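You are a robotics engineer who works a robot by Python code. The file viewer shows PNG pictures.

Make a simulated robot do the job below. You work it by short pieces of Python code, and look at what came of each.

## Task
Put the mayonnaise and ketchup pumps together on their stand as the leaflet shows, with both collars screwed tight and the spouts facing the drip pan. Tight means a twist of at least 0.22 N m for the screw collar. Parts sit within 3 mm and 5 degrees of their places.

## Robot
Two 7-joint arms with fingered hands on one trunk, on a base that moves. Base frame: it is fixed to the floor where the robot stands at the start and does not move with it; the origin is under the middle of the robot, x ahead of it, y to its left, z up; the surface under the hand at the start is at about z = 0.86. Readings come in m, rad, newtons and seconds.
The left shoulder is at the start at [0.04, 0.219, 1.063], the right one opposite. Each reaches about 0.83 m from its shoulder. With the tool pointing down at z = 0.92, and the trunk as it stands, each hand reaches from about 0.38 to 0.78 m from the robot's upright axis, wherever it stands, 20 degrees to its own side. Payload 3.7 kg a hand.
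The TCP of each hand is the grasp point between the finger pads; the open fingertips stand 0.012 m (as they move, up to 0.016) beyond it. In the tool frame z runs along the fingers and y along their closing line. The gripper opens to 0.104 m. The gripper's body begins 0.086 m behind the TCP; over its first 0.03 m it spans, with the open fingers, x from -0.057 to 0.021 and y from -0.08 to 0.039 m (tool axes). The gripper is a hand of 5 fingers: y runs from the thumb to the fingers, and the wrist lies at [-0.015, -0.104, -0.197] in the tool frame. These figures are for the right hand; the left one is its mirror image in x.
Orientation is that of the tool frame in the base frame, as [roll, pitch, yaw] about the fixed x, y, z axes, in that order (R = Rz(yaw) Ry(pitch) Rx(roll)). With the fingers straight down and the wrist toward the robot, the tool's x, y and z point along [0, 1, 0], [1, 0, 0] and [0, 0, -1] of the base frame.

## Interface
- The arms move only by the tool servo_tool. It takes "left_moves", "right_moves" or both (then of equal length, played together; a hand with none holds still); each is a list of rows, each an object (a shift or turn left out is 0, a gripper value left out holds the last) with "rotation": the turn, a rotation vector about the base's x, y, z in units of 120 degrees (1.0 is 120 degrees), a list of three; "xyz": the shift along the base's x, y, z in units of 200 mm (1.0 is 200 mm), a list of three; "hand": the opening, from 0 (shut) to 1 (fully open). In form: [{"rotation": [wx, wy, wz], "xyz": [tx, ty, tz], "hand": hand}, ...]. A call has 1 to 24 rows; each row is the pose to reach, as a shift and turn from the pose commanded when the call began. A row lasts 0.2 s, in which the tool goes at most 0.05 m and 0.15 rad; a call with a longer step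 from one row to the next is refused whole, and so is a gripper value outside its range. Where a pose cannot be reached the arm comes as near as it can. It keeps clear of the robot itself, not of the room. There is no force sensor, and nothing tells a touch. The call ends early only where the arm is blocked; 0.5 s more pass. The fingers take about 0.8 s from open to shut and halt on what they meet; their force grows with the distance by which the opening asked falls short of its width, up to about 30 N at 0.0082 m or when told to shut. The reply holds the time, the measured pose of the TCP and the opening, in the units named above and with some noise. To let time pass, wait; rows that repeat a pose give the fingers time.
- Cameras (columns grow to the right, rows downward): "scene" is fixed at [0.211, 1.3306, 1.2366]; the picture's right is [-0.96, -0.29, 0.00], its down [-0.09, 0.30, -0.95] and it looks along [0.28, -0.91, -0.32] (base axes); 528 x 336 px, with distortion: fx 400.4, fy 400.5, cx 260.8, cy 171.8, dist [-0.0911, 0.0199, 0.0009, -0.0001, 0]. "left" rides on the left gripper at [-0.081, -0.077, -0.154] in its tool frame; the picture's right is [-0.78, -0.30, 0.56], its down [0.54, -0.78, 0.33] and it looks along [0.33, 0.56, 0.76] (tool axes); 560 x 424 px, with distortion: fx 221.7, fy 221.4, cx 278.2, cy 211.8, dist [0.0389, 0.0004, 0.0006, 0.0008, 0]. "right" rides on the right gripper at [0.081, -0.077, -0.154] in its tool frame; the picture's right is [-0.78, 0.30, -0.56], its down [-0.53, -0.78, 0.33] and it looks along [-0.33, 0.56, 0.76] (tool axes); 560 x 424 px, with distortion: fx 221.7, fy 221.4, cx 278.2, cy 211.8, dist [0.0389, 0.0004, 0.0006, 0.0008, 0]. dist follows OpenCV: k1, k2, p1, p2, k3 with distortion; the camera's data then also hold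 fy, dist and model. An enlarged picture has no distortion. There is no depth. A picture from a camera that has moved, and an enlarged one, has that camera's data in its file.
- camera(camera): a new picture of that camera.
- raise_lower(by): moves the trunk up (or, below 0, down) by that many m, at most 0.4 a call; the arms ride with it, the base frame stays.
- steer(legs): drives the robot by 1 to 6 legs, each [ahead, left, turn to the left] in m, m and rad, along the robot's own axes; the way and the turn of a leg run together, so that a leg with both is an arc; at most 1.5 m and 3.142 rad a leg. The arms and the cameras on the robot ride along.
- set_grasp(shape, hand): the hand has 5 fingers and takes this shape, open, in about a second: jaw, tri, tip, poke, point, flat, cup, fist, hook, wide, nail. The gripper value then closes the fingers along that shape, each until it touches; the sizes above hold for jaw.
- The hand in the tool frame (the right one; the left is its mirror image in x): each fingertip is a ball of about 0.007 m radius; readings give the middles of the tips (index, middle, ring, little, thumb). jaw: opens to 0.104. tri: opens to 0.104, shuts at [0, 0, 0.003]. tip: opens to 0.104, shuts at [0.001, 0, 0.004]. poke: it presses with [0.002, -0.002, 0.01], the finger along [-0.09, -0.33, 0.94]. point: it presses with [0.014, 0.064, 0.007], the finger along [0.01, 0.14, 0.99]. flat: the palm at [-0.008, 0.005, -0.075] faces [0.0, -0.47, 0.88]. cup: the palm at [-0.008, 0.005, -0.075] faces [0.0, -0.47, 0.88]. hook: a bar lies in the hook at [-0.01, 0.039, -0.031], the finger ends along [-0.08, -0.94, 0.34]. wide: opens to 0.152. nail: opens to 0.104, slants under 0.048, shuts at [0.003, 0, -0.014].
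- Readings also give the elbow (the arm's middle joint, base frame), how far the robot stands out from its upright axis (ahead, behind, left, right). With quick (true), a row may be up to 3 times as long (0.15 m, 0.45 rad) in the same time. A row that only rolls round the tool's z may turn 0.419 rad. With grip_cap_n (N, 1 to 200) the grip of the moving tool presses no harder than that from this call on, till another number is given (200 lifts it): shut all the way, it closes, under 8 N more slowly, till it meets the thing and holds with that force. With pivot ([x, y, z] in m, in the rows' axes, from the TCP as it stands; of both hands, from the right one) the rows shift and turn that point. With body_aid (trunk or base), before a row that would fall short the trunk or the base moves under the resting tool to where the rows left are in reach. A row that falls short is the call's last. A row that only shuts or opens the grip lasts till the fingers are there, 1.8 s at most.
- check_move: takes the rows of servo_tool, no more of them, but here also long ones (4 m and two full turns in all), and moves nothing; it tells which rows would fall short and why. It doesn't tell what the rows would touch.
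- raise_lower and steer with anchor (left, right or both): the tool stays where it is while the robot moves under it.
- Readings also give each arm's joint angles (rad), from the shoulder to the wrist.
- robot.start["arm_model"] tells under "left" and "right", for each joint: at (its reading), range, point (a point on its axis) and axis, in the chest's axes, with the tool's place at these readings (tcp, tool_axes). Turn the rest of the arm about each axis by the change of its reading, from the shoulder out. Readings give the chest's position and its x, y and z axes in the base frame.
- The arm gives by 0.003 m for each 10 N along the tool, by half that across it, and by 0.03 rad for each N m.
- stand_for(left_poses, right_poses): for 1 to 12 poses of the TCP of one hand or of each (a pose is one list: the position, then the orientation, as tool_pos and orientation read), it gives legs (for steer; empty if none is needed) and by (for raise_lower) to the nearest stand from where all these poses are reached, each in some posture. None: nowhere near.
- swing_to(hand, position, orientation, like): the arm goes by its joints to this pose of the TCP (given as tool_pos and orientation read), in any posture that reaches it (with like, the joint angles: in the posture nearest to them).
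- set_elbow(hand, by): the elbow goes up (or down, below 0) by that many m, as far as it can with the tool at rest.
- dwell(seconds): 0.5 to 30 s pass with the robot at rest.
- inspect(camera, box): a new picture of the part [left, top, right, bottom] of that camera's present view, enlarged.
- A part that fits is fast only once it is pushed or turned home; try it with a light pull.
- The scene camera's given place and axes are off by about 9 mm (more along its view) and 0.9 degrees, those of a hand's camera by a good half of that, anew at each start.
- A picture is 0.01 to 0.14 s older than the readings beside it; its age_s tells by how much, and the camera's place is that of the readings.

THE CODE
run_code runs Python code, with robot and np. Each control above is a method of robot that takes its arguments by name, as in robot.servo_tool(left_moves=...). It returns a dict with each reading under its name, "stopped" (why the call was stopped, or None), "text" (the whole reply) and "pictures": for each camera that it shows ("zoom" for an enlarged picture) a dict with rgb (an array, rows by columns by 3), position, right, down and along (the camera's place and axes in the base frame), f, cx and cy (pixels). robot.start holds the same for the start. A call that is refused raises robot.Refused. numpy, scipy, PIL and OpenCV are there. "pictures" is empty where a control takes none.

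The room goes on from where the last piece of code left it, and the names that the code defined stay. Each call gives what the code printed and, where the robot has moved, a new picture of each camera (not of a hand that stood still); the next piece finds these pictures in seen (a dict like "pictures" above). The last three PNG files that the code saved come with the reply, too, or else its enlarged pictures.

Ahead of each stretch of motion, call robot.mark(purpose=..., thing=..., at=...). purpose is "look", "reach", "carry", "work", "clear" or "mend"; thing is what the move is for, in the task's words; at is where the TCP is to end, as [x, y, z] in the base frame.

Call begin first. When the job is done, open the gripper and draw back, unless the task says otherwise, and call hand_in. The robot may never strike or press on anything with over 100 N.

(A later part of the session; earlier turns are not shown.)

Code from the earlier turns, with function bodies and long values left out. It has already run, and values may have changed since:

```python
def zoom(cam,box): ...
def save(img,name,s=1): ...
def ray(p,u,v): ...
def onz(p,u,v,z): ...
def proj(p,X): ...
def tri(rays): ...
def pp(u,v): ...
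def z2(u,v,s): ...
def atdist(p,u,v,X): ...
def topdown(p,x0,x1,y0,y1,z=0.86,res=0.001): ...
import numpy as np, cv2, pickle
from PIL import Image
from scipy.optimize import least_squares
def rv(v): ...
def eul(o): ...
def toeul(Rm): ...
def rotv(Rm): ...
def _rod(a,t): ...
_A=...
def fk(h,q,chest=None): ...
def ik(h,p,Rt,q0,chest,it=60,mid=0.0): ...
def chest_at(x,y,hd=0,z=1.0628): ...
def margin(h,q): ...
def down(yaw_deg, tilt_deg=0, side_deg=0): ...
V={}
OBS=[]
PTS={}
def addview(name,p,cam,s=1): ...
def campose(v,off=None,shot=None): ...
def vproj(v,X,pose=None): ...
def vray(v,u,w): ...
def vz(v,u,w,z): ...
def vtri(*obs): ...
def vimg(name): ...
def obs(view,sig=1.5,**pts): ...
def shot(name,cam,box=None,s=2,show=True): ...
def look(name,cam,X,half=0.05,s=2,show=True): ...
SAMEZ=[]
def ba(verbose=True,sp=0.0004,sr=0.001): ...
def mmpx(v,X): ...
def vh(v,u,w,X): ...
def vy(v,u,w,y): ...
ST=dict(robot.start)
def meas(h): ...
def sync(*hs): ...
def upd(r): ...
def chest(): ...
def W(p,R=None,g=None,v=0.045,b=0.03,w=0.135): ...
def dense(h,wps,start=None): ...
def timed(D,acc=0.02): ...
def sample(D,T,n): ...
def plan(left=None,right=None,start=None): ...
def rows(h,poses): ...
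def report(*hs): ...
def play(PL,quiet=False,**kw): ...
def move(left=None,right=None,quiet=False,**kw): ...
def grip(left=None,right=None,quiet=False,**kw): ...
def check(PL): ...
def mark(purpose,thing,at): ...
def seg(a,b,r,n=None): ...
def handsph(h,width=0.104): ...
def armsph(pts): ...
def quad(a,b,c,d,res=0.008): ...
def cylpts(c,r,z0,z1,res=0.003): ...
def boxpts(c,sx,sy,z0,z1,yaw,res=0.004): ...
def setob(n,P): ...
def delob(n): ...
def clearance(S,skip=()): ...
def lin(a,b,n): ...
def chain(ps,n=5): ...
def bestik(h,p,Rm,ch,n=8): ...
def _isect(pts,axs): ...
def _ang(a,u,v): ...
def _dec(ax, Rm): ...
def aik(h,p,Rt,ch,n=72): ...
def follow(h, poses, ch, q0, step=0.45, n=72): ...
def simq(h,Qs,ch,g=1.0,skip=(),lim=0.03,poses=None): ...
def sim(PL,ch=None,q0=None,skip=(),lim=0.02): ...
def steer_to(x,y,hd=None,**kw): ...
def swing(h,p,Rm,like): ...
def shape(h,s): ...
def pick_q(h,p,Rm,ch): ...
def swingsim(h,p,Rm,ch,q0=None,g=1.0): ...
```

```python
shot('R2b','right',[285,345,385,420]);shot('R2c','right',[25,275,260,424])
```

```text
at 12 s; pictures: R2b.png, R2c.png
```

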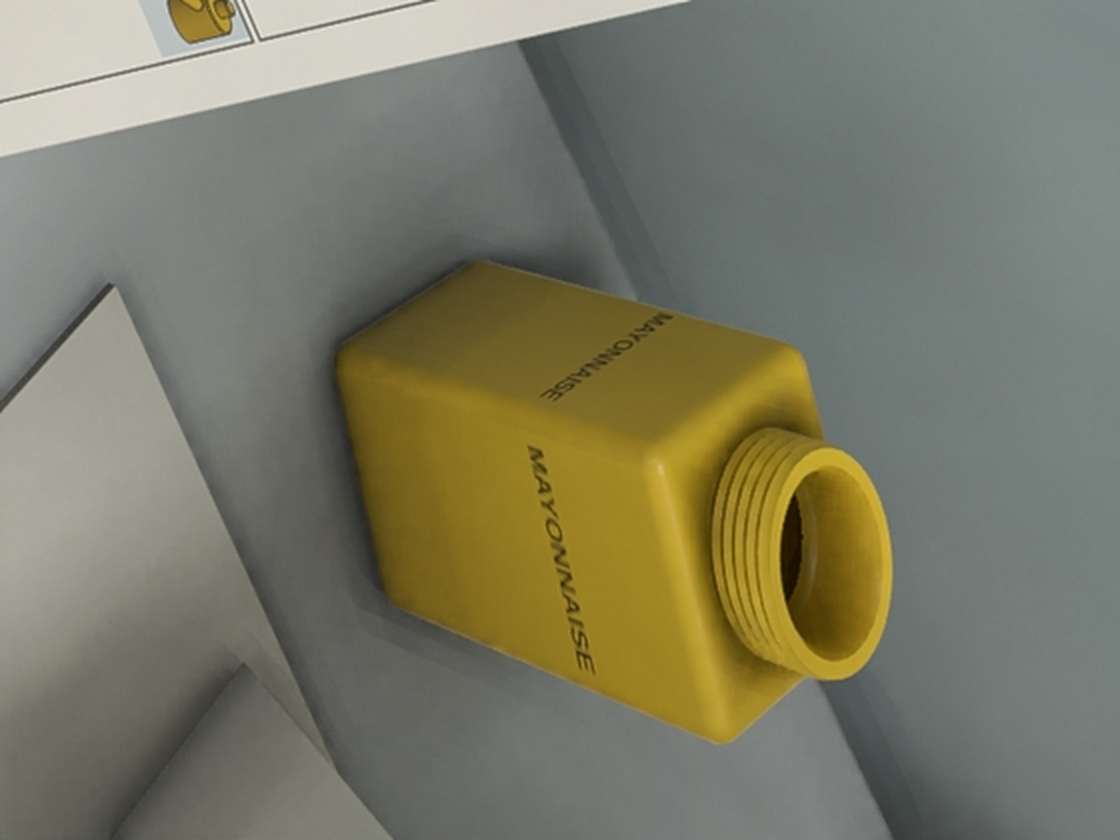

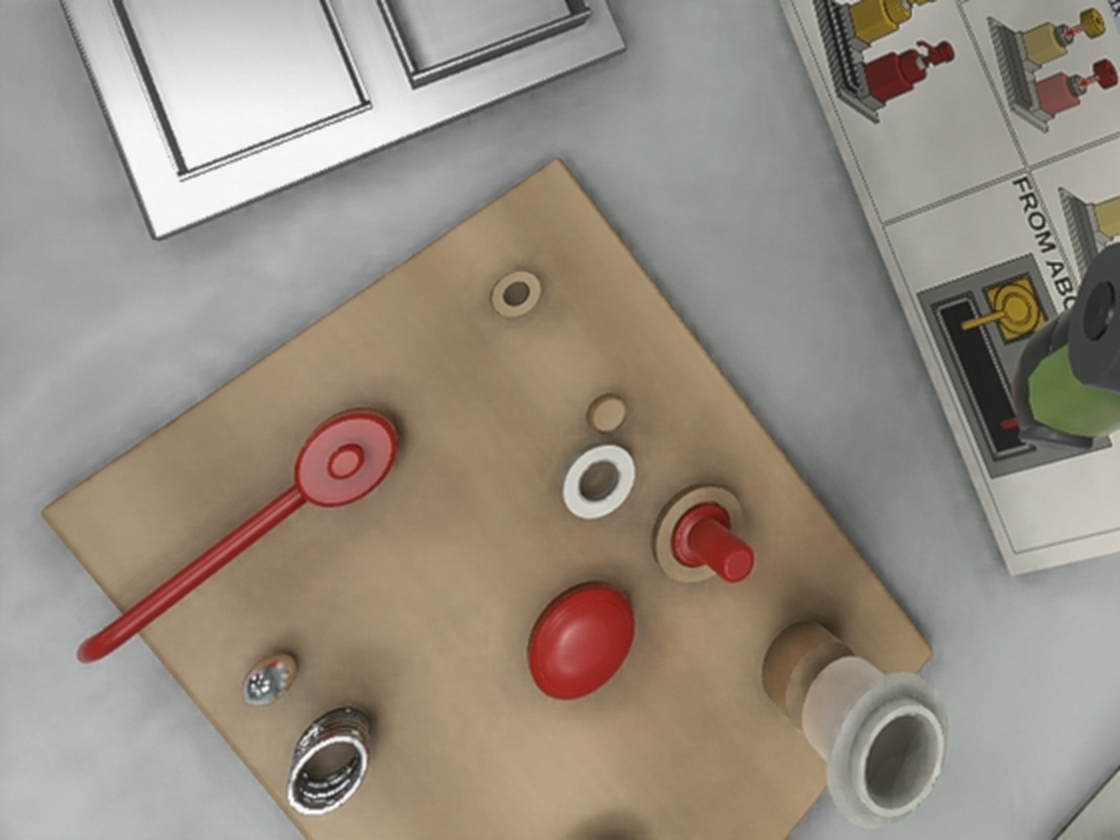

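```python
obs('L2b',h1=(490,139),h2=(736,121),h3=(843,202),h4=(834,382),b1=(789,423),b2=(878,416))
obs('R2a',h1=(899,204),h2=(868,267),h3=(785,236),h4=(678,194),mFL=(339,320),mBL=(502,298),mBR=(541,405),mFR=(387,440),kFL=(429,537),kBL=(579,495),kBR=(626,604),kFR=(477,665),fFL=(141,374),fBL=(309,348),fBR=(443,683),fFR=(286,744),lf11=(712,399),yb1=(305,127),rb1=(598,727))
obs('R2c',rhole=(516,293),rpeg=(345,461),rwp=(607,413),rsp=(599,482),rrod=(737,564),rcyl=(899,763),rspr=(327,778),rb1=(557,159),rb2=(42,513),rb4=(932,654),lf12=(1014,552),faBL=(918,294),faBR=(994,478),kFR=(412,86),fBR=(372,105),fFR=(180,180))
obs('L2a',ycyl=(354,382),yrod=(561,321),ysp=(641,268),ywp=(718,284),yspr=(534,451),ygas=(522,648),ypeg=(1049,378),yb1=(909,89),yb4=(232,385),yb3=(469,794))
obs('ybS1',ycyl=(397,89),yrod=(567,157),ywp=(686,283),yspr=(642,398),ypeg=(983,160),yb1=(700,154),ygas=(809,630))
obs('ybS2',yrod=(125,69),ywp=(246,196),yspr=(200,313),ypeg=(546,71),yb1=(261,65),ygas=(369,546),ysp=(170,206))
obs('L2a',3,yball=(906,205));obs('ybS1',3,yball=(777,162));obs('R2a',3,yball=(165,48));obs('R2c',3,rball=(268,683));obs('R1a',3,rball=(229,493))
OBS[:]=[o for o in OBS if not(o[0]=='R1a' and o[1]=='lf12') and o[1] not in('pFL','pFR','pNR')]
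SAMEZ.append(['rb1','rb2','rb3','rb4','yb1'])
ba()
for k in sorted(PTS): print(k,PTS[k])
lib6=r'''
def circ(c,r,n=48,ax=None):
    a=np.linspace(0,2*np.pi,n,endpoint=False);P=np.stack([r*np.cos(a),r*np.sin(a),0*a],1)
    if ax is not None: P=P@ax.T
    return P+np.array(c)
def rect(c,sx,sy,yaw,rr=0.0,n=6):
    P=[]
    for k,(a,b) in enumerate(((1,1),(-1,1),(-1,-1),(1,-1))):
        for t in np.linspace(0,np.pi/2,n): P.append([a*(sx/2-rr)+rr*np.cos(t+k*np.pi/2),b*(sy/2-rr)+rr*np.sin(t+k*np.pi/2),0])
    return np.array(P)@rv([0,0,np.radians(yaw)]).T+np.array(c)
def draw(view,*curves,name=None,crop=None,dots=False):
    im=np.ascontiguousarray(vimg(view));cols=[(0,255,0),(255,0,255),(0,255,255),(255,128,0),(0,80,255),(255,255,255)]
    for i,C in enumerate(curves):
        uv=vproj(view,C)
        if len(uv)==1 or dots:
            for u in uv: cv2.circle(im,(int(round(u[0]*16)),int(round(u[1]*16))),24,cols[i%6],-1,cv2.LINE_AA,4)
        else: cv2.polylines(im,[np.round(uv*16).astype(np.int32)],True,cols[i%6],1,cv2.LINE_AA,4)
    if crop: im=im[crop[1]:crop[3],crop[0]:crop[2]]
    Image.fromarray(im).save((name or view)+'.png');return im
'''
open('lib6.py','w').write(lib6); exec(lib6)
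zt=0.881
for v,ps in (('L2b',[(190,400),(330,314),(699,640),(519,735)]),('R2a',[(810,82),(834,143),(567,167),(539,92)]),('aL',[(258,360),(368,280)]),('bS',[(101,418),(246,345),(884,447)])): print(v,[vz(v,*p,zt)[:2] for p in ps])
```

```text
scene [10.4  4.3  1.6  9.4 -2.8 -2. ] +- [1.9 2.8 2.3 1.1 1.4 1.6]
left [-1.  -3.7 -0.2 -4.1  3.1 -4.4] +- [1.8 1.6 2.3 2.1 1.6 1.5]
right [  1.2   2.2   2.4 -11.2   0.1   4.3] +- [1.8 1.4 2.4 1.6 2.  1.4]
  outlier cL fFR [-2.  -4.8]
  outlier R1a faTL [ 4.7 -1.1]
  outlier R2a mBL [-5.8 -1.2]
  outlier R2c kFR [ 0.4 -5.5]
rms px 1.5953474313079024 n 208 shot noise [0.06 0.17 0.21 0.53 0.25 0.49]
b1 [0.6546 0.5513 0.9196]
b2 [0.6434 0.5381 0.9194]
fBL [0.4775 0.5129 0.8754]
fBR [0.4668 0.337  0.8754]
fFL [0.4196 0.5174 0.8755]
fFR [0.4097 0.3403 0.8755]
faBL [0.616  0.1534 0.8746]
faBR [0.6089 0.0635 0.8742]
faTL [0.6498 0.1503 0.9335]
faTR [0.6433 0.0598 0.9324]
h1 [0.8079 0.5173 0.8936]
h2 [0.7625 0.478  0.8935]
h3 [0.7049 0.4993 0.9196]
h4 [0.6584 0.5375 0.9197]
kBL [0.5479 0.3964 0.9002]
kBR [0.5439 0.3343 0.9004]
kFL [0.4847 0.4001 0.9003]
kFR [0.4805 0.3373 0.9003]
lf11 [0.6382 0.4288 0.8714]
lf12 [0.6038 0.0288 0.8704]
mBL [0.5546 0.5081 0.9002]
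mBR [0.5507 0.446  0.9002]
mFL [0.4906 0.5127 0.9004]
mFR [0.4869 0.4495 0.9002]
pFL [0.7951 0.6274 0.8799]
pFR [0.7935 0.58   0.8791]
pNR [0.6259 0.5899 0.879 ]
rb1 [0.5141 0.2864 0.8682]
rb2 [0.3477 0.2606 0.8684]
rb3 [ 0.3893 -0.0056  0.8683]
rb4 [0.5556 0.0206 0.8683]
rball [0.3769 0.1761 0.8773]
rcol [ 0.4596 -0.2113  0.8885]
rcyl [0.5103 0.0587 0.9917]
rgas [0.421  0.045  0.8815]
rhole [0.481  0.2467 0.8814]
rpeg [0.4182 0.2267 0.9028]
rrod [0.4997 0.1279 0.9437]
rsp [0.478  0.1684 0.883 ]
rspr [0.3824 0.1444 0.9005]
rwp [0.49   0.1876 0.8809]
sBL [0.5678 0.5248 0.8692]
sBR [0.5552 0.316  0.8692]
sFL [0.41   0.5328 0.8692]
sFR [0.3975 0.3253 0.8691]
yb1 [0.5178 0.6363 0.8682]
yball [0.4786 0.6714 0.8877]
ycol [ 0.3379 -0.2115  0.8879]
ycyl [0.4844 0.8603 0.9911]
ygas [0.3934 0.8636 0.8804]
ypeg [0.414  0.6832 0.9029]
yrod [0.4822 0.7905 0.9434]
ysp [0.4949 0.7479 0.8833]
yspr [0.4509 0.8205 0.9011]
ywp [0.4805 0.7312 0.8798]
L2b [array([0.7934, 0.6266]), array([0.7918, 0.5795]), array([0.6262, 0.588 ]), array([0.627 , 0.6367])]
R2a [array([0.797 , 0.6258]), array([0.7912, 0.577 ]), array([0.6219, 0.5861]), array([0.6272, 0.6361])]
aL [array([0.7932, 0.6256]), array([0.7906, 0.5775])]
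bS [array([0.7937, 0.6281]), array([0.7904, 0.582 ]), array([0.6236, 0.5917])]
at 12 s; pictures: none, as the robot has not moved
```

```python
setob('ycyl',cylpts(PTS['ycyl'],0.02,0.86,0.992));setob('yrod',cylpts(PTS['yrod'],0.006,0.86,0.944));setob('rrod',cylpts(PTS['rrod'],0.006,0.86,0.944))
Rp=down(-93.3)
for p in ([0.68,0.62,1.10],[0.69,0.615,1.05],[0.66,0.63,1.14]): q=swingsim('left',p,Rp,chest())
pre=np.array([0.69,0.615,1.07]);q=swingsim('left',pre,Rp,chest())
```

```text
left [0.68, 0.62, 1.1] q [ 1.73  0.56 -1.58  1.04  2.24 -1.43 -1.16] m 0.58 dev 0.15 zmin 1.083 xmax 0.68 {('hand', 'ycyl'): (0.099, 8)}
left [0.69, 0.615, 1.05] q [ 1.66  0.53 -1.62  1.    2.24 -1.36 -1.22] m 0.62 dev 0.15 zmin 1.042 xmax 0.69 {('hand', 'ycyl'): (0.081, 8)}
left [0.66, 0.63, 1.14] q [ 1.84  0.62 -1.64  1.12  2.31 -1.45 -1.11] m 0.55 dev 0.14 zmin 1.116 xmax 0.66 {}
left [0.69  0.615 1.07 ] q [ 1.66  0.53 -1.54  0.99  2.19 -1.41 -1.19] m 0.59 dev 0.16 zmin 1.058 xmax 0.69 {('hand', 'ycyl'): (0.088, 8)}
at 12 s; pictures: none, as the robot has not moved
```

```python
mark('reach','drip pan',[0.705,0.608,0.874])
swing('left',pre,Rp,q)
shape('left','tri')
shot('L3a','left',[130,150,400,400])
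```

```text
left p [0.6911 0.6151 1.0701] err mm [1.1 0.1 0.1] mrad [-0.5  2.   1.6] w 0.1037 q [ 1.68  0.54 -1.59  1.01  2.22 -1.4  -1.18] elb [0.44  0.835 1.243]
left tri 0.1021 [[-0.0075, 0.0577, 0.0032], [0.0088, 0.0591, 0.004], [0.0241, -0.0067, -0.0525], [0.0372, -0.0101, -0.0565], [-0.0001, -0.0589, 0.0019]]
at 17 s; pictures: scene, left, L3a.png
```

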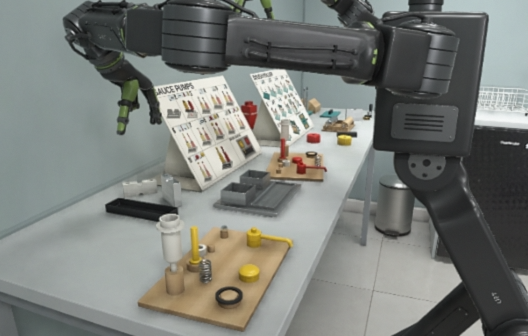

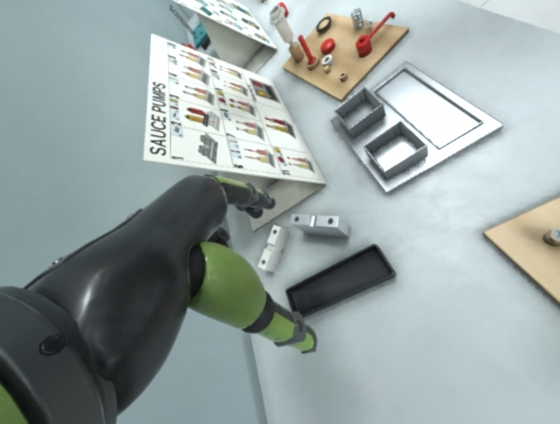

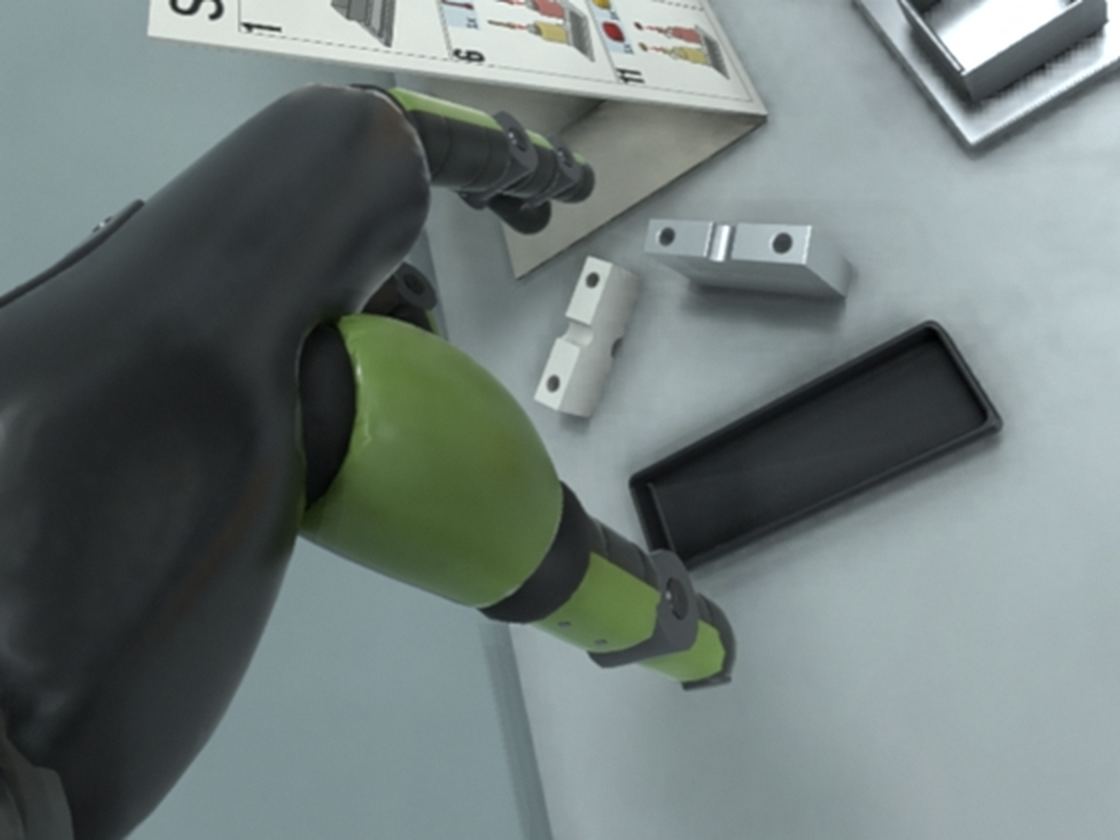

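```python
shot('L3b','left',[325,55,510,200]);shot('L3c','left',[260,0,415,105]);shot('L3d','left',[250,200,405,325])
```

```text
at 17 s; pictures: L3b.png, L3c.png, L3d.png
```

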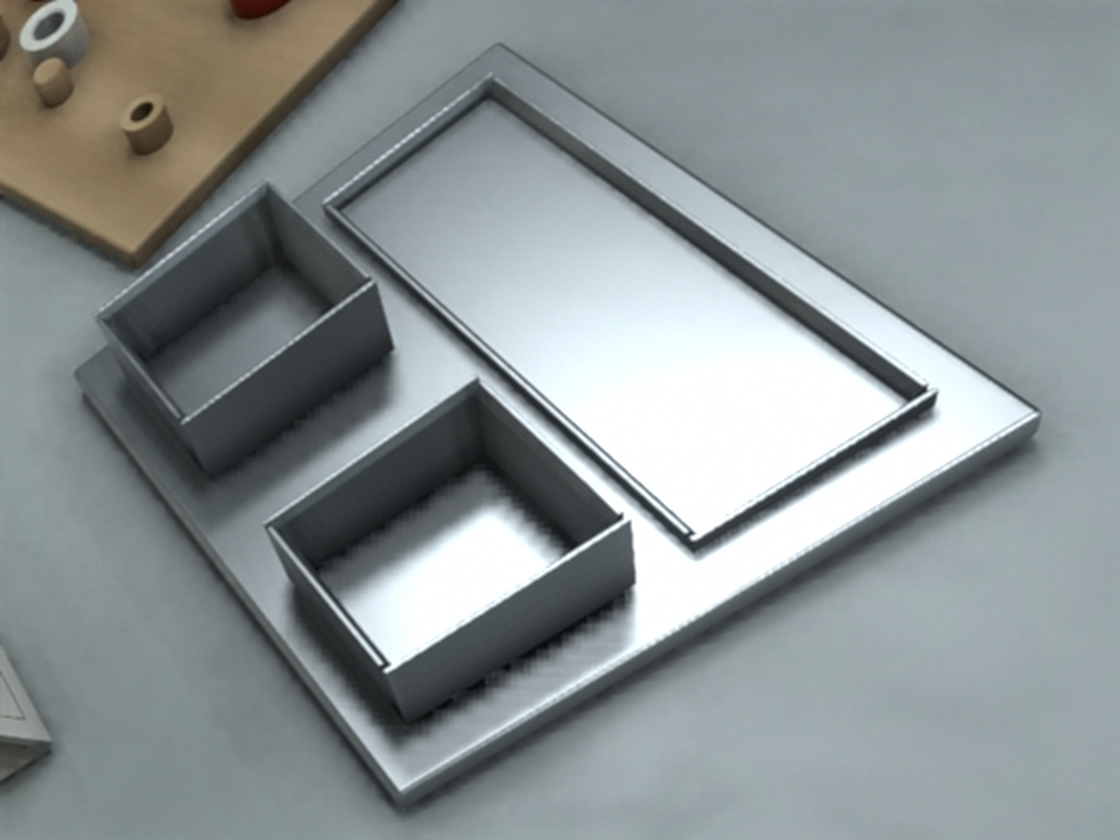

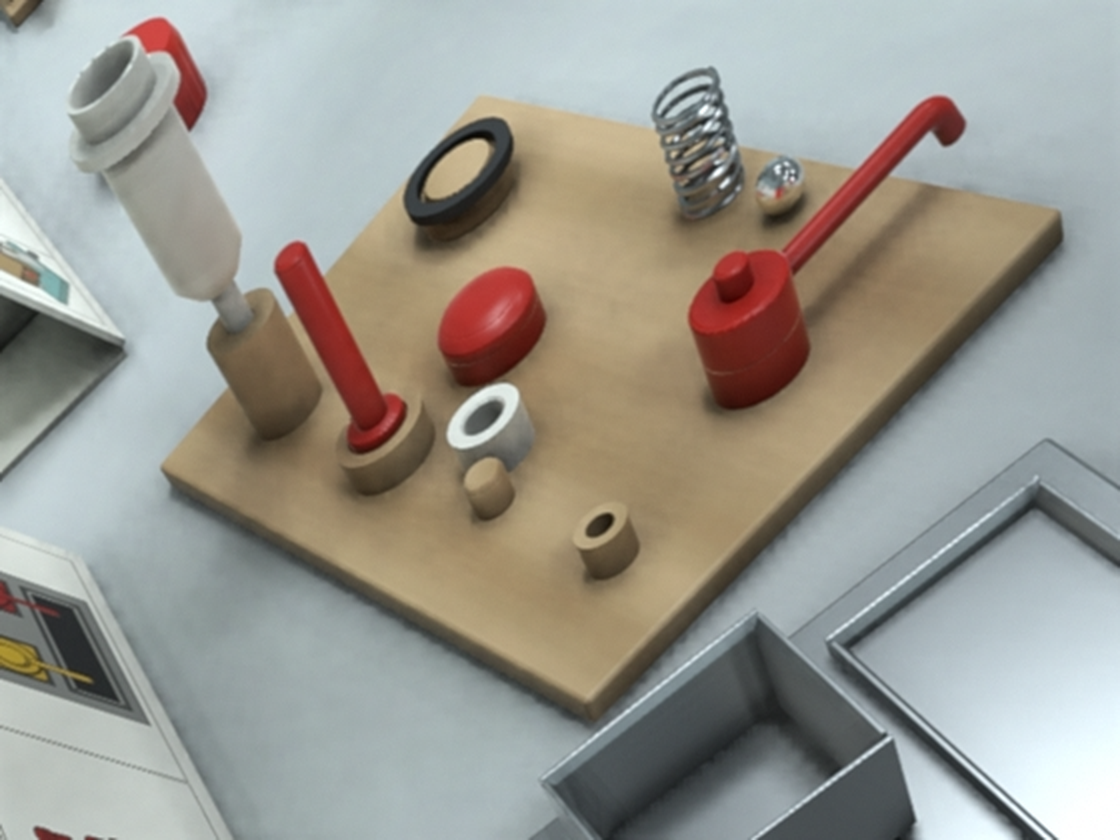

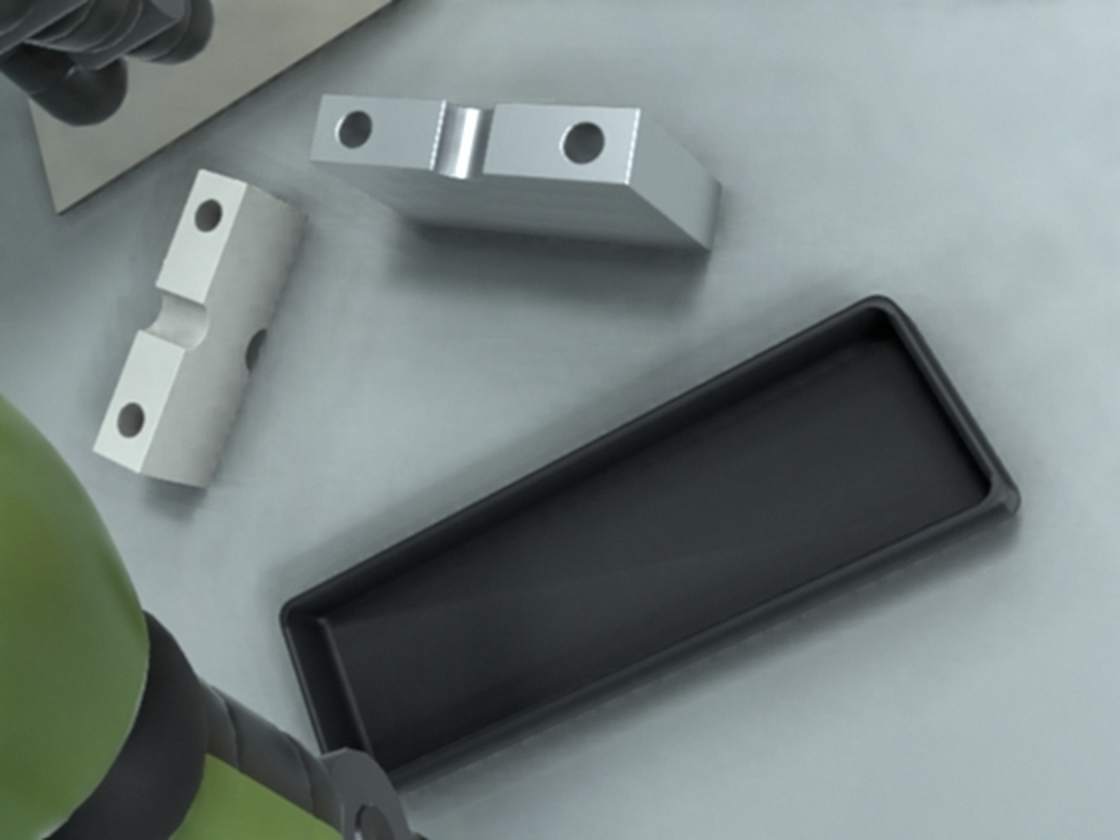

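```python
obs('L3b',kFR=(267,181),kBR=(96,316),kBL=(183,425),kFL=(376,281),mFR=(476,379),mBR=(264,526),mBL=(386,672),mFL=(630,518),fFR=(493,73),fBR=(322,203),fBL=(693,544),fFL=(937,391),sFR=(499,44),sFL=(1039,412),sBL=(399,793),sBR=(75,374),rhole=(141,110),rsp=(48,28))
obs('L3c',rhole=(601,524),rsp=(484,416),rrod=(290,257),rpeg=(729,266),rcyl=(104,74),rgas=(457,169),rb1=(589,700),rb2=(1060,210),rb3=(479,96),rb4=(162,467),kFR=(755,611),kBR=(540,779))
obs('L3c',3,rball=(780,186),rspr=(685,95))
obs('L3d',h1=(131,419),h2=(208,215),h3=(354,129),h4=(583,142),b1=(628,184),b2=(640,108))
ba()
def stand_fit():
    m=np.mean([PTS[k] for k in('mBL','mBR','mFL','mFR')],0);k=np.mean([PTS[k] for k in('kBL','kBR','kFL','kFR')],0);f=np.mean([PTS[k] for k in('fBL','fBR','fFL','fFR')],0)
    print('mayo cup',m,'ket cup',k,'frame',f,'yaw',np.degrees(np.arctan2(-(m-k)[0],(m-k)[1])),'dist',np.linalg.norm(m-k));return m,k,f
CM,CK,CF=stand_fit()
for k in ('h1','sBL','rb1','rball','rcyl'): print(k,PTS[k])
pan=rect([0.7095,0.608,0.880],0.169,0.050,-3.3,0.004)
draw('L3d',pan,pan-[0,0,0.02]);draw('L2b',pan,pan-[0,0,0.02]);draw('bS',pan,pan-[0,0,0.02]);
```

```text
scene [ 9.5  4.   3.7 10.  -2.5 -1.2] +- [1.4 2.7 1.8 0.9 1.3 1.2]
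left [-0.4 -4.5  0.3 -3.   3.6 -4.5] +- [1.6 1.1 2.1 1.3 1.2 1.3]
right [  2.    2.3   2.8 -11.4   0.5   4.5] +- [1.7 1.2 2.2 1.5 1.7 1.4]
  outlier cL fFR [-1.9 -4.3]
  outlier R1a faTL [ 4.6 -1.2]
  outlier R2a mBL [-6.6 -1.3]
  outlier R2c kFR [ 1.  -5.9]
rms px 1.6795001482866063 n 246 shot noise [0.18 0.18 0.17 0.59 0.41 0.57]
mayo cup [0.5217 0.4779 0.9008] ket cup [0.5151 0.366  0.9008] frame [0.4443 0.426  0.8761] yaw -3.356070855721989 dist 0.11208389607446106
h1 [0.8087 0.5158 0.8944]
sBL [0.5685 0.5233 0.8699]
rb1 [0.5148 0.2854 0.8691]
rball [0.3778 0.1752 0.8774]
rcyl [0.5108 0.058  0.9924]
at 17 s; pictures: L3d.png, L2b.png, bS.png
```

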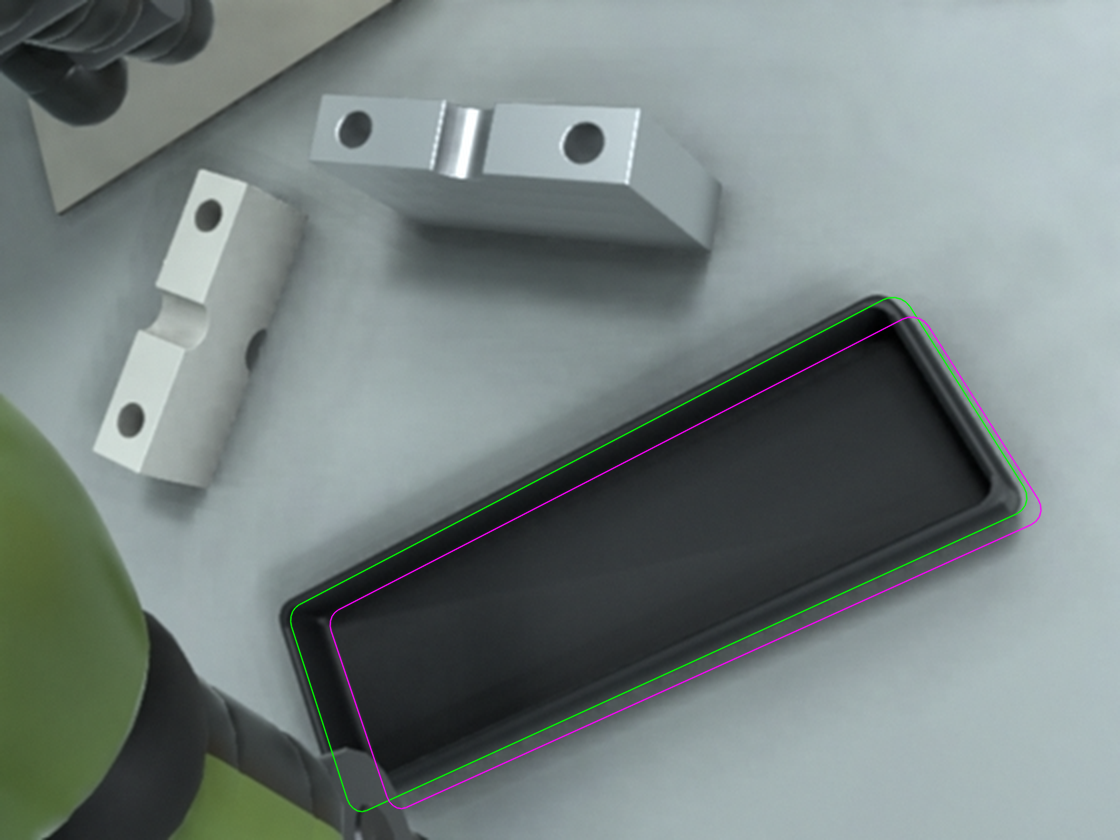

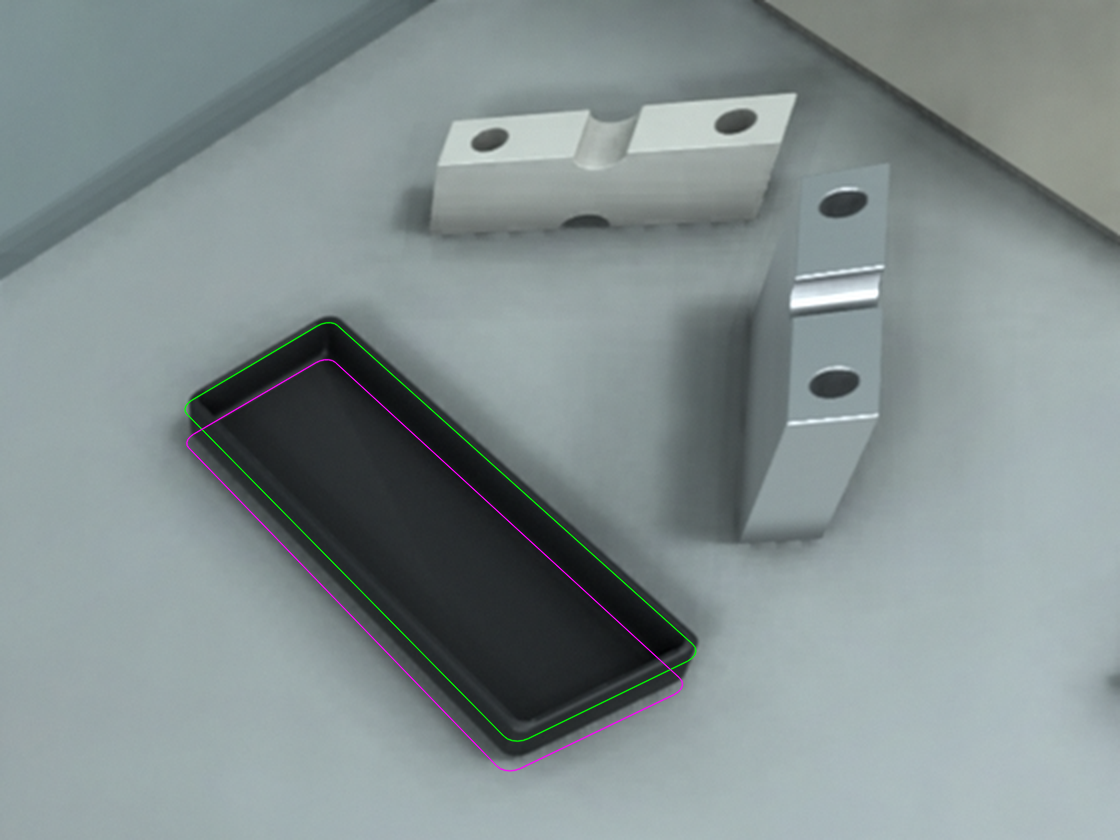

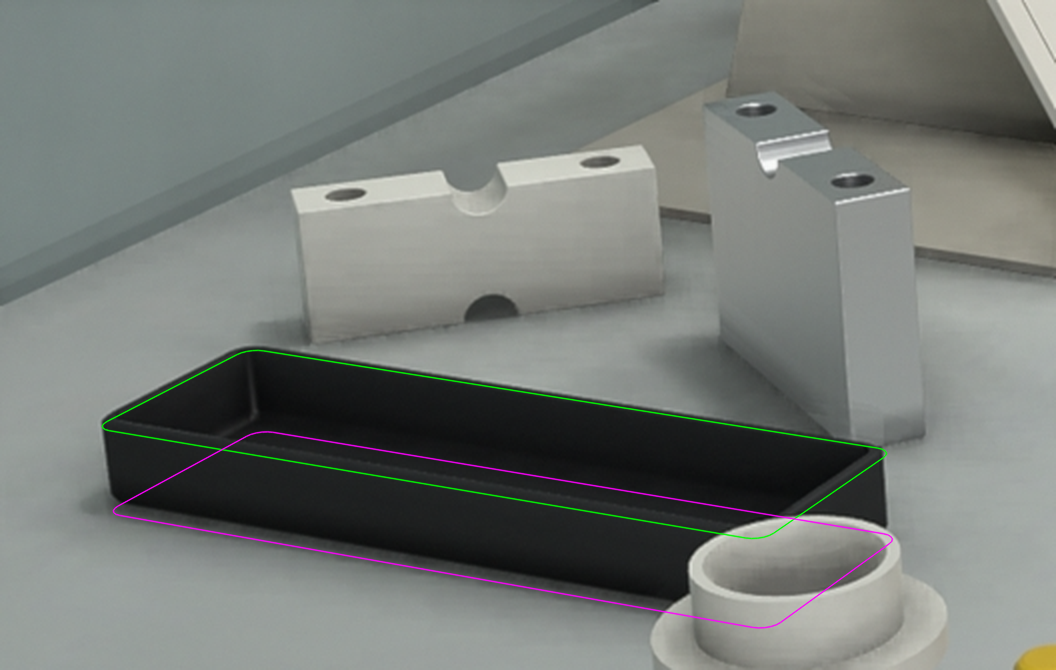

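```python
lib7=r'''
from scipy.ndimage import map_coordinates, gaussian_filter
from scipy.spatial import ConvexHull
_IM={}
def fimg(view):
    k=(view,id(V[view]['rgb']))
    if k not in _IM:
        if len(_IM)>12: _IM.pop(next(iter(_IM)))
        _IM[k]=gaussian_filter(np.sqrt(vimg(view).astype(np.float32)/255)*255,(1.2,1.2,0))
    return _IM[k]
def _samples(view,items,step=7):
    out=[];uvs=[];ns=[];off=0
    for it in items:
        kind,P=it[:2];opt=it[2] if len(it)>2 else {}
        if 'views' in opt and view not in opt['views']: off+=len(P);continue
        uv=vproj(view,P)
        idx=ConvexHull(uv).vertices if kind=='hull' else np.arange(len(P))
        prs=list(zip(idx,np.roll(idx,-1)))
        if kind=='line': prs=prs[:-1]
        ctr=uv.mean(0);acc=0
        for i,j in prs:
            d=uv[j]-uv[i];Ln=np.linalg.norm(d)
            if Ln<1e-6: continue
            n=np.array([d[1],-d[0]])/Ln
            if n@((uv[i]+uv[j])/2-ctr)<0: n=-n
            while acc<Ln:
                t=acc/Ln;acc+=step;u=uv[i]+t*d
                if 'keep' in opt and not opt['keep'](view,P[i]+t*(P[j]-P[i]),u,n): continue
                out.append((off+i,off+j,t));uvs.append(u);ns.append(n)
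            acc-=Ln
        off+=len(P)
    return np.array(out),np.array(uvs),np.array(ns)
def fit(model,x0,views,sig=None,rng=(14,8,5,4),excl=None,show=True,thr=2.5,names=None,tag=None,col=None):
    x=np.array(x0,float);x0=x.copy();sig=np.full(len(x),0.01) if sig is None else np.array(sig,float)
    for rg in rng:
        data=[]
        for v in views:
            Sx,uv,n=_samples(v,model(x))
            if not len(Sx): continue
            im=fimg(v);H,Wd=im.shape[:2];ts=np.arange(-rg-1,rg+1.01,0.5)
            Q=uv[:,None]+ts[None,:,None]*n[:,None]
            ok=((Q[...,0]>2)&(Q[...,0]<Wd-3)&(Q[...,1]>2)&(Q[...,1]<H-3)).all(1)
            for b in (excl or {}).get(v,[]): ok&=~((uv[:,0]>b[0])&(uv[:,0]<b[2])&(uv[:,1]>b[1])&(uv[:,1]<b[3]))
            C=np.stack([map_coordinates(im[...,c],[Q[...,1],Q[...,0]],order=1,mode='nearest') for c in range(3)],-1)
            if col is not None: G=np.maximum(0,col(C[:,:-2])-col(C[:,2:]))
            else: G=np.linalg.norm(C[:,2:]-C[:,:-2],axis=2)
            tt=ts[1:-1];k=(G*np.exp(-0.5*(tt/(1.0*rg))**2)).argmax(1);ar=np.arange(len(k));ok&=(G[ar,k]>thr)&(k>0)&(k<len(tt)-1)
            k=np.clip(k,1,len(tt)-2);g0,g1,g2=G[ar,k-1],G[ar,k],G[ar,k+1];dd=np.clip(0.5*(g0-g2)/np.minimum(g0-2*g1+g2,-1e-6),-1,1)*0.5
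            E=uv+(tt[k]+dd)[:,None]*n;w=np.sqrt(np.minimum(1,g1/10))
            data.append((v,Sx[ok],E[ok],n[ok],w[ok],campose(V[v])))
        def res(y):
            P=np.vstack([it[1] for it in model(y)]);r=[]
            for v,Sx,E,n,w,cp in data:
                i=Sx[:,0].astype(int);j=Sx[:,1].astype(int);t=Sx[:,2:3]
                r.append(w*((vproj(v,P[i]*(1-t)+P[j]*t,cp)-E)*n).sum(1))
            r=np.concatenate(r);c=max(1.0,rg/5)
            return np.r_[np.sign(r)*c*np.sqrt(np.log1p((r/c)**2))/2.0,(y-x0)/sig]
        sol=least_squares(res,x,x_scale=np.minimum(sig,0.002) if sig.max()<0.1 else sig,max_nfev=25);x=sol.x
    r=res(x)[:-len(x)]*2;sd=np.sqrt(np.diag(np.linalg.inv(sol.jac.T@sol.jac)))
    print((tag or 'fit'),np.round(x,4),'sd',np.round(sd,4),'n',[len(d[1]) for d in data],'inl %.2f'%(np.abs(r)<1).mean())
    if show:
        ims=[]
        for v,Sx,E,n,w,cp in data:
            im=np.ascontiguousarray(vimg(v));_,uv,_=_samples(v,model(x),step=5)
            for u in uv: cv2.circle(im,(int(u[0]*16),int(u[1]*16)),13,(0,255,0),-1,cv2.LINE_AA,4)
            al=vproj(v,np.vstack([it[1] for it in model(x)]));lo=np.maximum(al.min(0)-50,0).astype(int);hi=(al.max(0)+50).astype(int)
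            c=im[lo[1]:hi[1],lo[0]:hi[0]];sc=min(560/c.shape[0],(1500/len(data))/c.shape[1],1.6);ims.append(cv2.resize(c,None,fx=sc,fy=sc,interpolation=cv2.INTER_AREA if sc<1 else cv2.INTER_CUBIC))
        Hh=max(i.shape[0] for i in ims);Image.fromarray(np.hstack([np.pad(i,((0,Hh-i.shape[0]),(0,4),(0,0))) for i in ims])).save((tag or 'fit')+'.png')
    return x
'''
open('lib7.py','w').write(lib7); exec(lib7)
def panm(x): return [('hull',np.vstack([rect([x[0],x[1],x[2]],x[4],x[5],np.degrees(x[3]),0.003),rect([x[0],x[1],x[2]-x[6]],x[4],x[5],np.degrees(x[3]),0.003)]))]
xp=fit(panm,[0.7105,0.6065,0.881,np.radians(-3.3),0.169,0.05,0.018],['L3d','L2b','bS'],sig=[.01,.01,.01,.05,.01,.01,.01],excl={'L3d':[(0,740,420,840)],'bS':[(660,510,960,670)]},tag='pan');print(np.degrees(xp[3]))
```

```text
pan [ 0.712   0.6054  0.8798 -0.0584  0.1692  0.0495  0.0183] sd [0.0001 0.     0.0001 0.0007 0.0002 0.0001 0.0001] n [250, 199, 216] inl 0.84
-3.3488932224766965
at 17 s; pictures: pan.png
```

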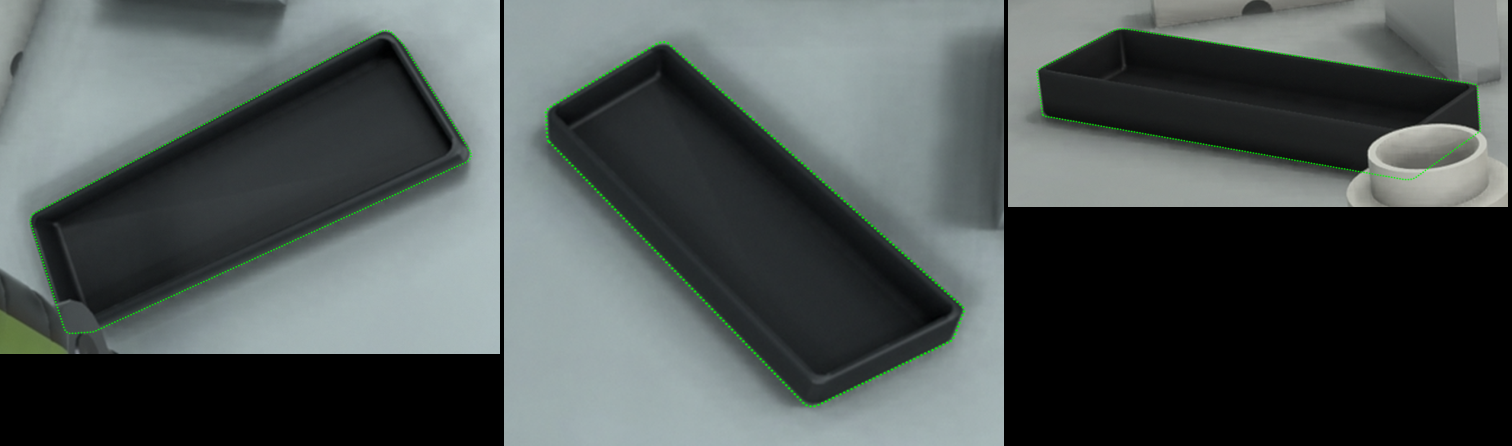

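```python
lib8=r'''
def handsph(h,width=0.104):
    S=[];t=width/2+0.007;dz=0.004*np.sin(np.pi*np.clip(width/0.104,0,1));sh=ST[h+'_shape']
    for k,(x,z,xk) in enumerate(((0.0075,0.003,0.016),(-0.009,0.004,-0.006),(-0.028,0,-0.027),(-0.043,-0.018,-0.045))):
        if (sh=='tri' and k>1) or (sh in('tip','nail') and k>0):
            S+=seg([xk,0.03,-0.082],[xk,0.025,-0.043],0.01)+seg([xk,0.025,-0.043],[x,-0.007,-0.05],0.009)
        else:
            if sh in('tip','nail'): x=0.001
            pip=[(x+xk)/2,0.036+0.42*t,z-0.042]
            S+=seg([x,t,z+dz],pip,0.008)+seg(pip,[xk,0.03,-0.082],0.01)
        S+=seg([xk,0.024,-0.088],[xk*0.6-0.006,-0.035,-0.118],0.014)
    S+=seg([0,-t,0.002+dz],[0,-0.020-0.4*t,-0.05],0.008)+seg([0,-0.020-0.4*t,-0.055],[0,-0.034,-0.09],0.015)
    S+=seg([-0.015,-0.045,-0.115],[-0.015,-0.06,-0.135],0.034)+seg([-0.015,-0.07,-0.152],[-0.015,-0.104,-0.197],0.042)
    S+=[np.r_[0.081,-0.077,-0.154,0.025]]
    S=np.array(S)
    if h=='left': S[:,0]*=-1
    return S
def tips(h):
    p,Rm=meas(h);T=np.array(ST[h+'_fingertips']);print(h,'tips tool',T[[0,1,4]].tolist());return T@Rm.T+p
'''
open('lib8.py','w').write(lib8); exec(lib8)
Rp=down(-93.35);g0=np.array([0.712,0.6054,0.883])
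PL=plan(left=[W(g0+[0,0,0.06],Rp,0.66),W(g0,v=0.02)])
sim(PL);check(PL)
mark('reach','drip pan',g0)
play(PL);print(tips('left'))
```

```text
left 8 rows margin 0.61 q [ 1.33  0.37 -1.52  0.68  2.12 -1.25 -1.48] {('hand', 'blk2'): (0.016, 7)}
  arm-arm 0.310 at 0
8 rows: every row is in reach
left p [0.7123 0.6055 0.8837] err mm [0.3 0.1 0.7] mrad [0.7 2.  2.5] w 0.0681 q [ 1.34  0.37 -1.56  0.69  2.14 -1.24 -1.49] elb [0.452 0.785 1.144]
left tips tool [[-0.0077, 0.0411, 0.0037], [0.008, 0.0419, 0.004], [0.0006, -0.0416, 0.0023]]
[[0.7023 0.5649 0.88  ]
 [0.7179 0.5632 0.8797]
 [0.7385 0.6114 0.9386]
 [0.7492 0.611  0.9461]
 [0.7152 0.647  0.8814]]
at 19 s; pictures: scene, left
```

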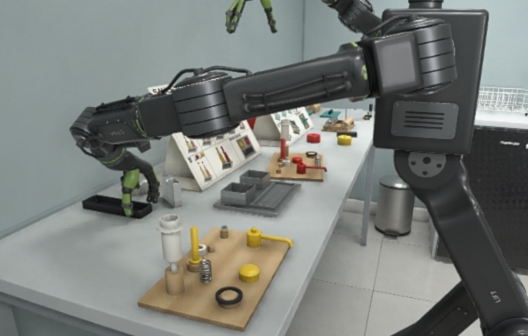

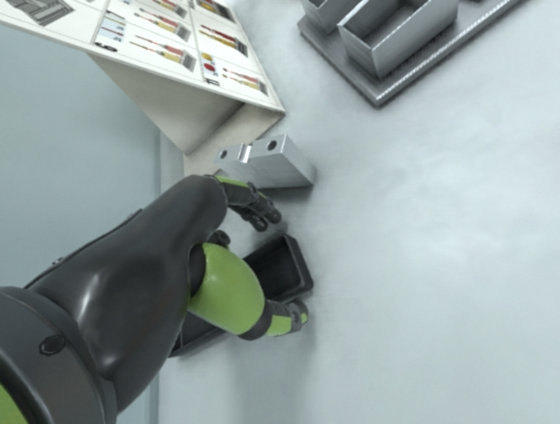

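```python
shot('S4','scene',[70,160,190,236]);shot('L4','left',[160,200,340,370])
draw('S4',panm(xp)[0][1][:24]);draw('L4',panm(xp)[0][1][:24]);
```

```text
at 19 s; pictures: S4.png, L4.png
```

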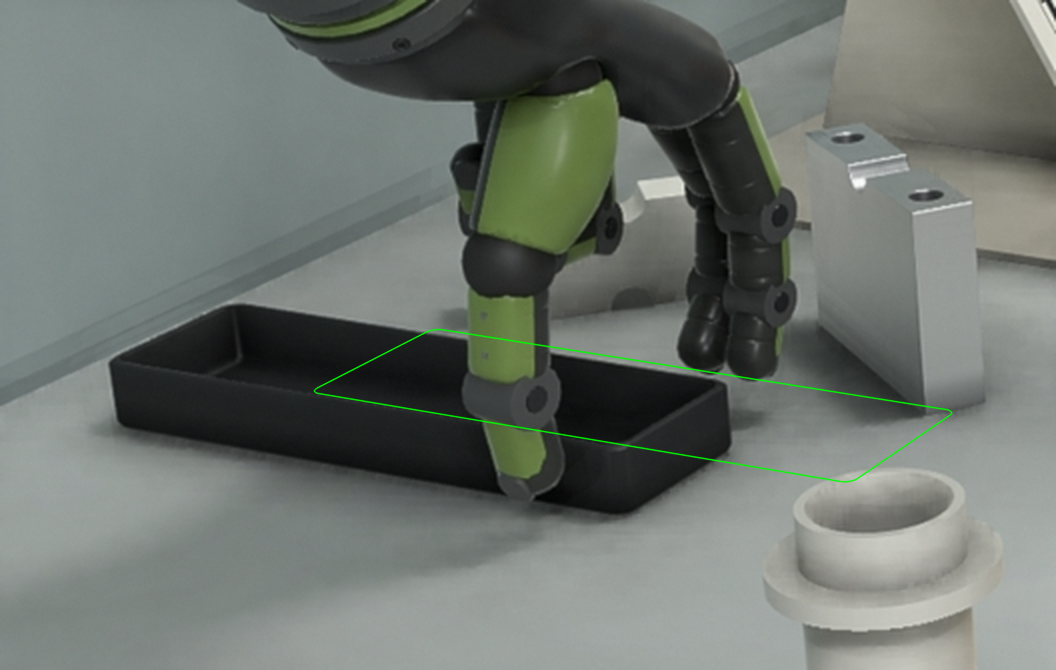

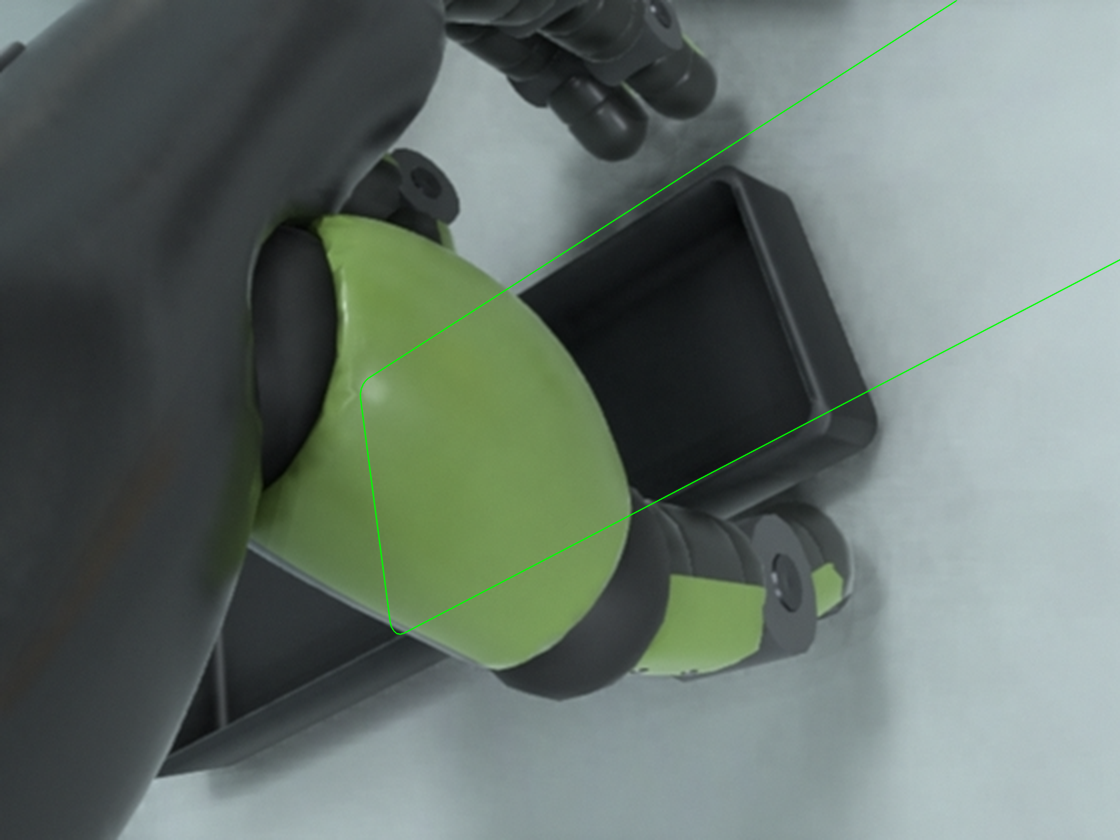

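```python
pan0=xp.copy()
def panm2(x): return panm(np.r_[x[0],x[1],pan0[2],x[2],pan0[4:]])
print(vz('S4',108,360,0.8798),vz('S4',730,381,0.8798),vz('L4',725,165,0.8798))
x2=fit(panm2,[0.772,0.602,pan0[3]],['S4','L4'],sig=[.01,.01,.05],rng=(25,14,8,5),excl={'S4':[(455,250,570,520),(670,300,800,385)],'L4':[(0,0,525,540),(250,480,770,660),(0,500,165,840),(440,560,800,720)]},tag='pan');print(np.degrees(x2[2]))
ya=np.degrees(x2[2]);ax=np.array([np.cos(x2[2]),np.sin(x2[2]),0])
for sd in (15,-15): print(sd,down(ya-90,0,sd)@_A['left']['wt'])
```

```text
[0.8651 0.6227 0.8798] [0.6941 0.5854 0.8798] [0.6997 0.5842 0.8798]
pan [ 0.7794  0.6043 -0.0561] sd [0.0002 0.0001 0.0011] n [160, 97] inl 0.58
-3.215647896692125
15 [-0.0307  0.1064  0.1944]
-15 [0.0713 0.1006 0.1867]
at 19 s; pictures: pan.png
```

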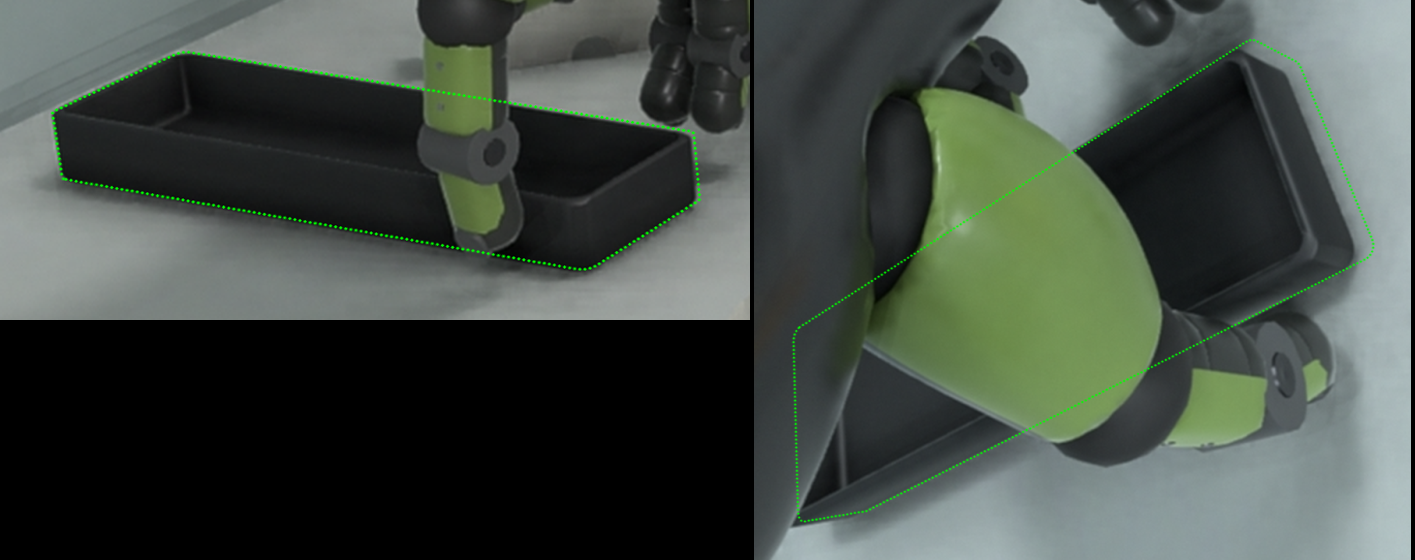

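```python
shot('L4b','left',[205,100,335,200]);shot('L4c','left',[280,0,540,130])
draw('L4b',*[PTS[k] for k in('h3','h4','b1','b2','lf11')]);draw('L4c',*[PTS[k] for k in('mBL','mBR','sBL','sBR','kBR','kBL')]);
```

```text
at 19 s; pictures: L4b.png, L4c.png
```

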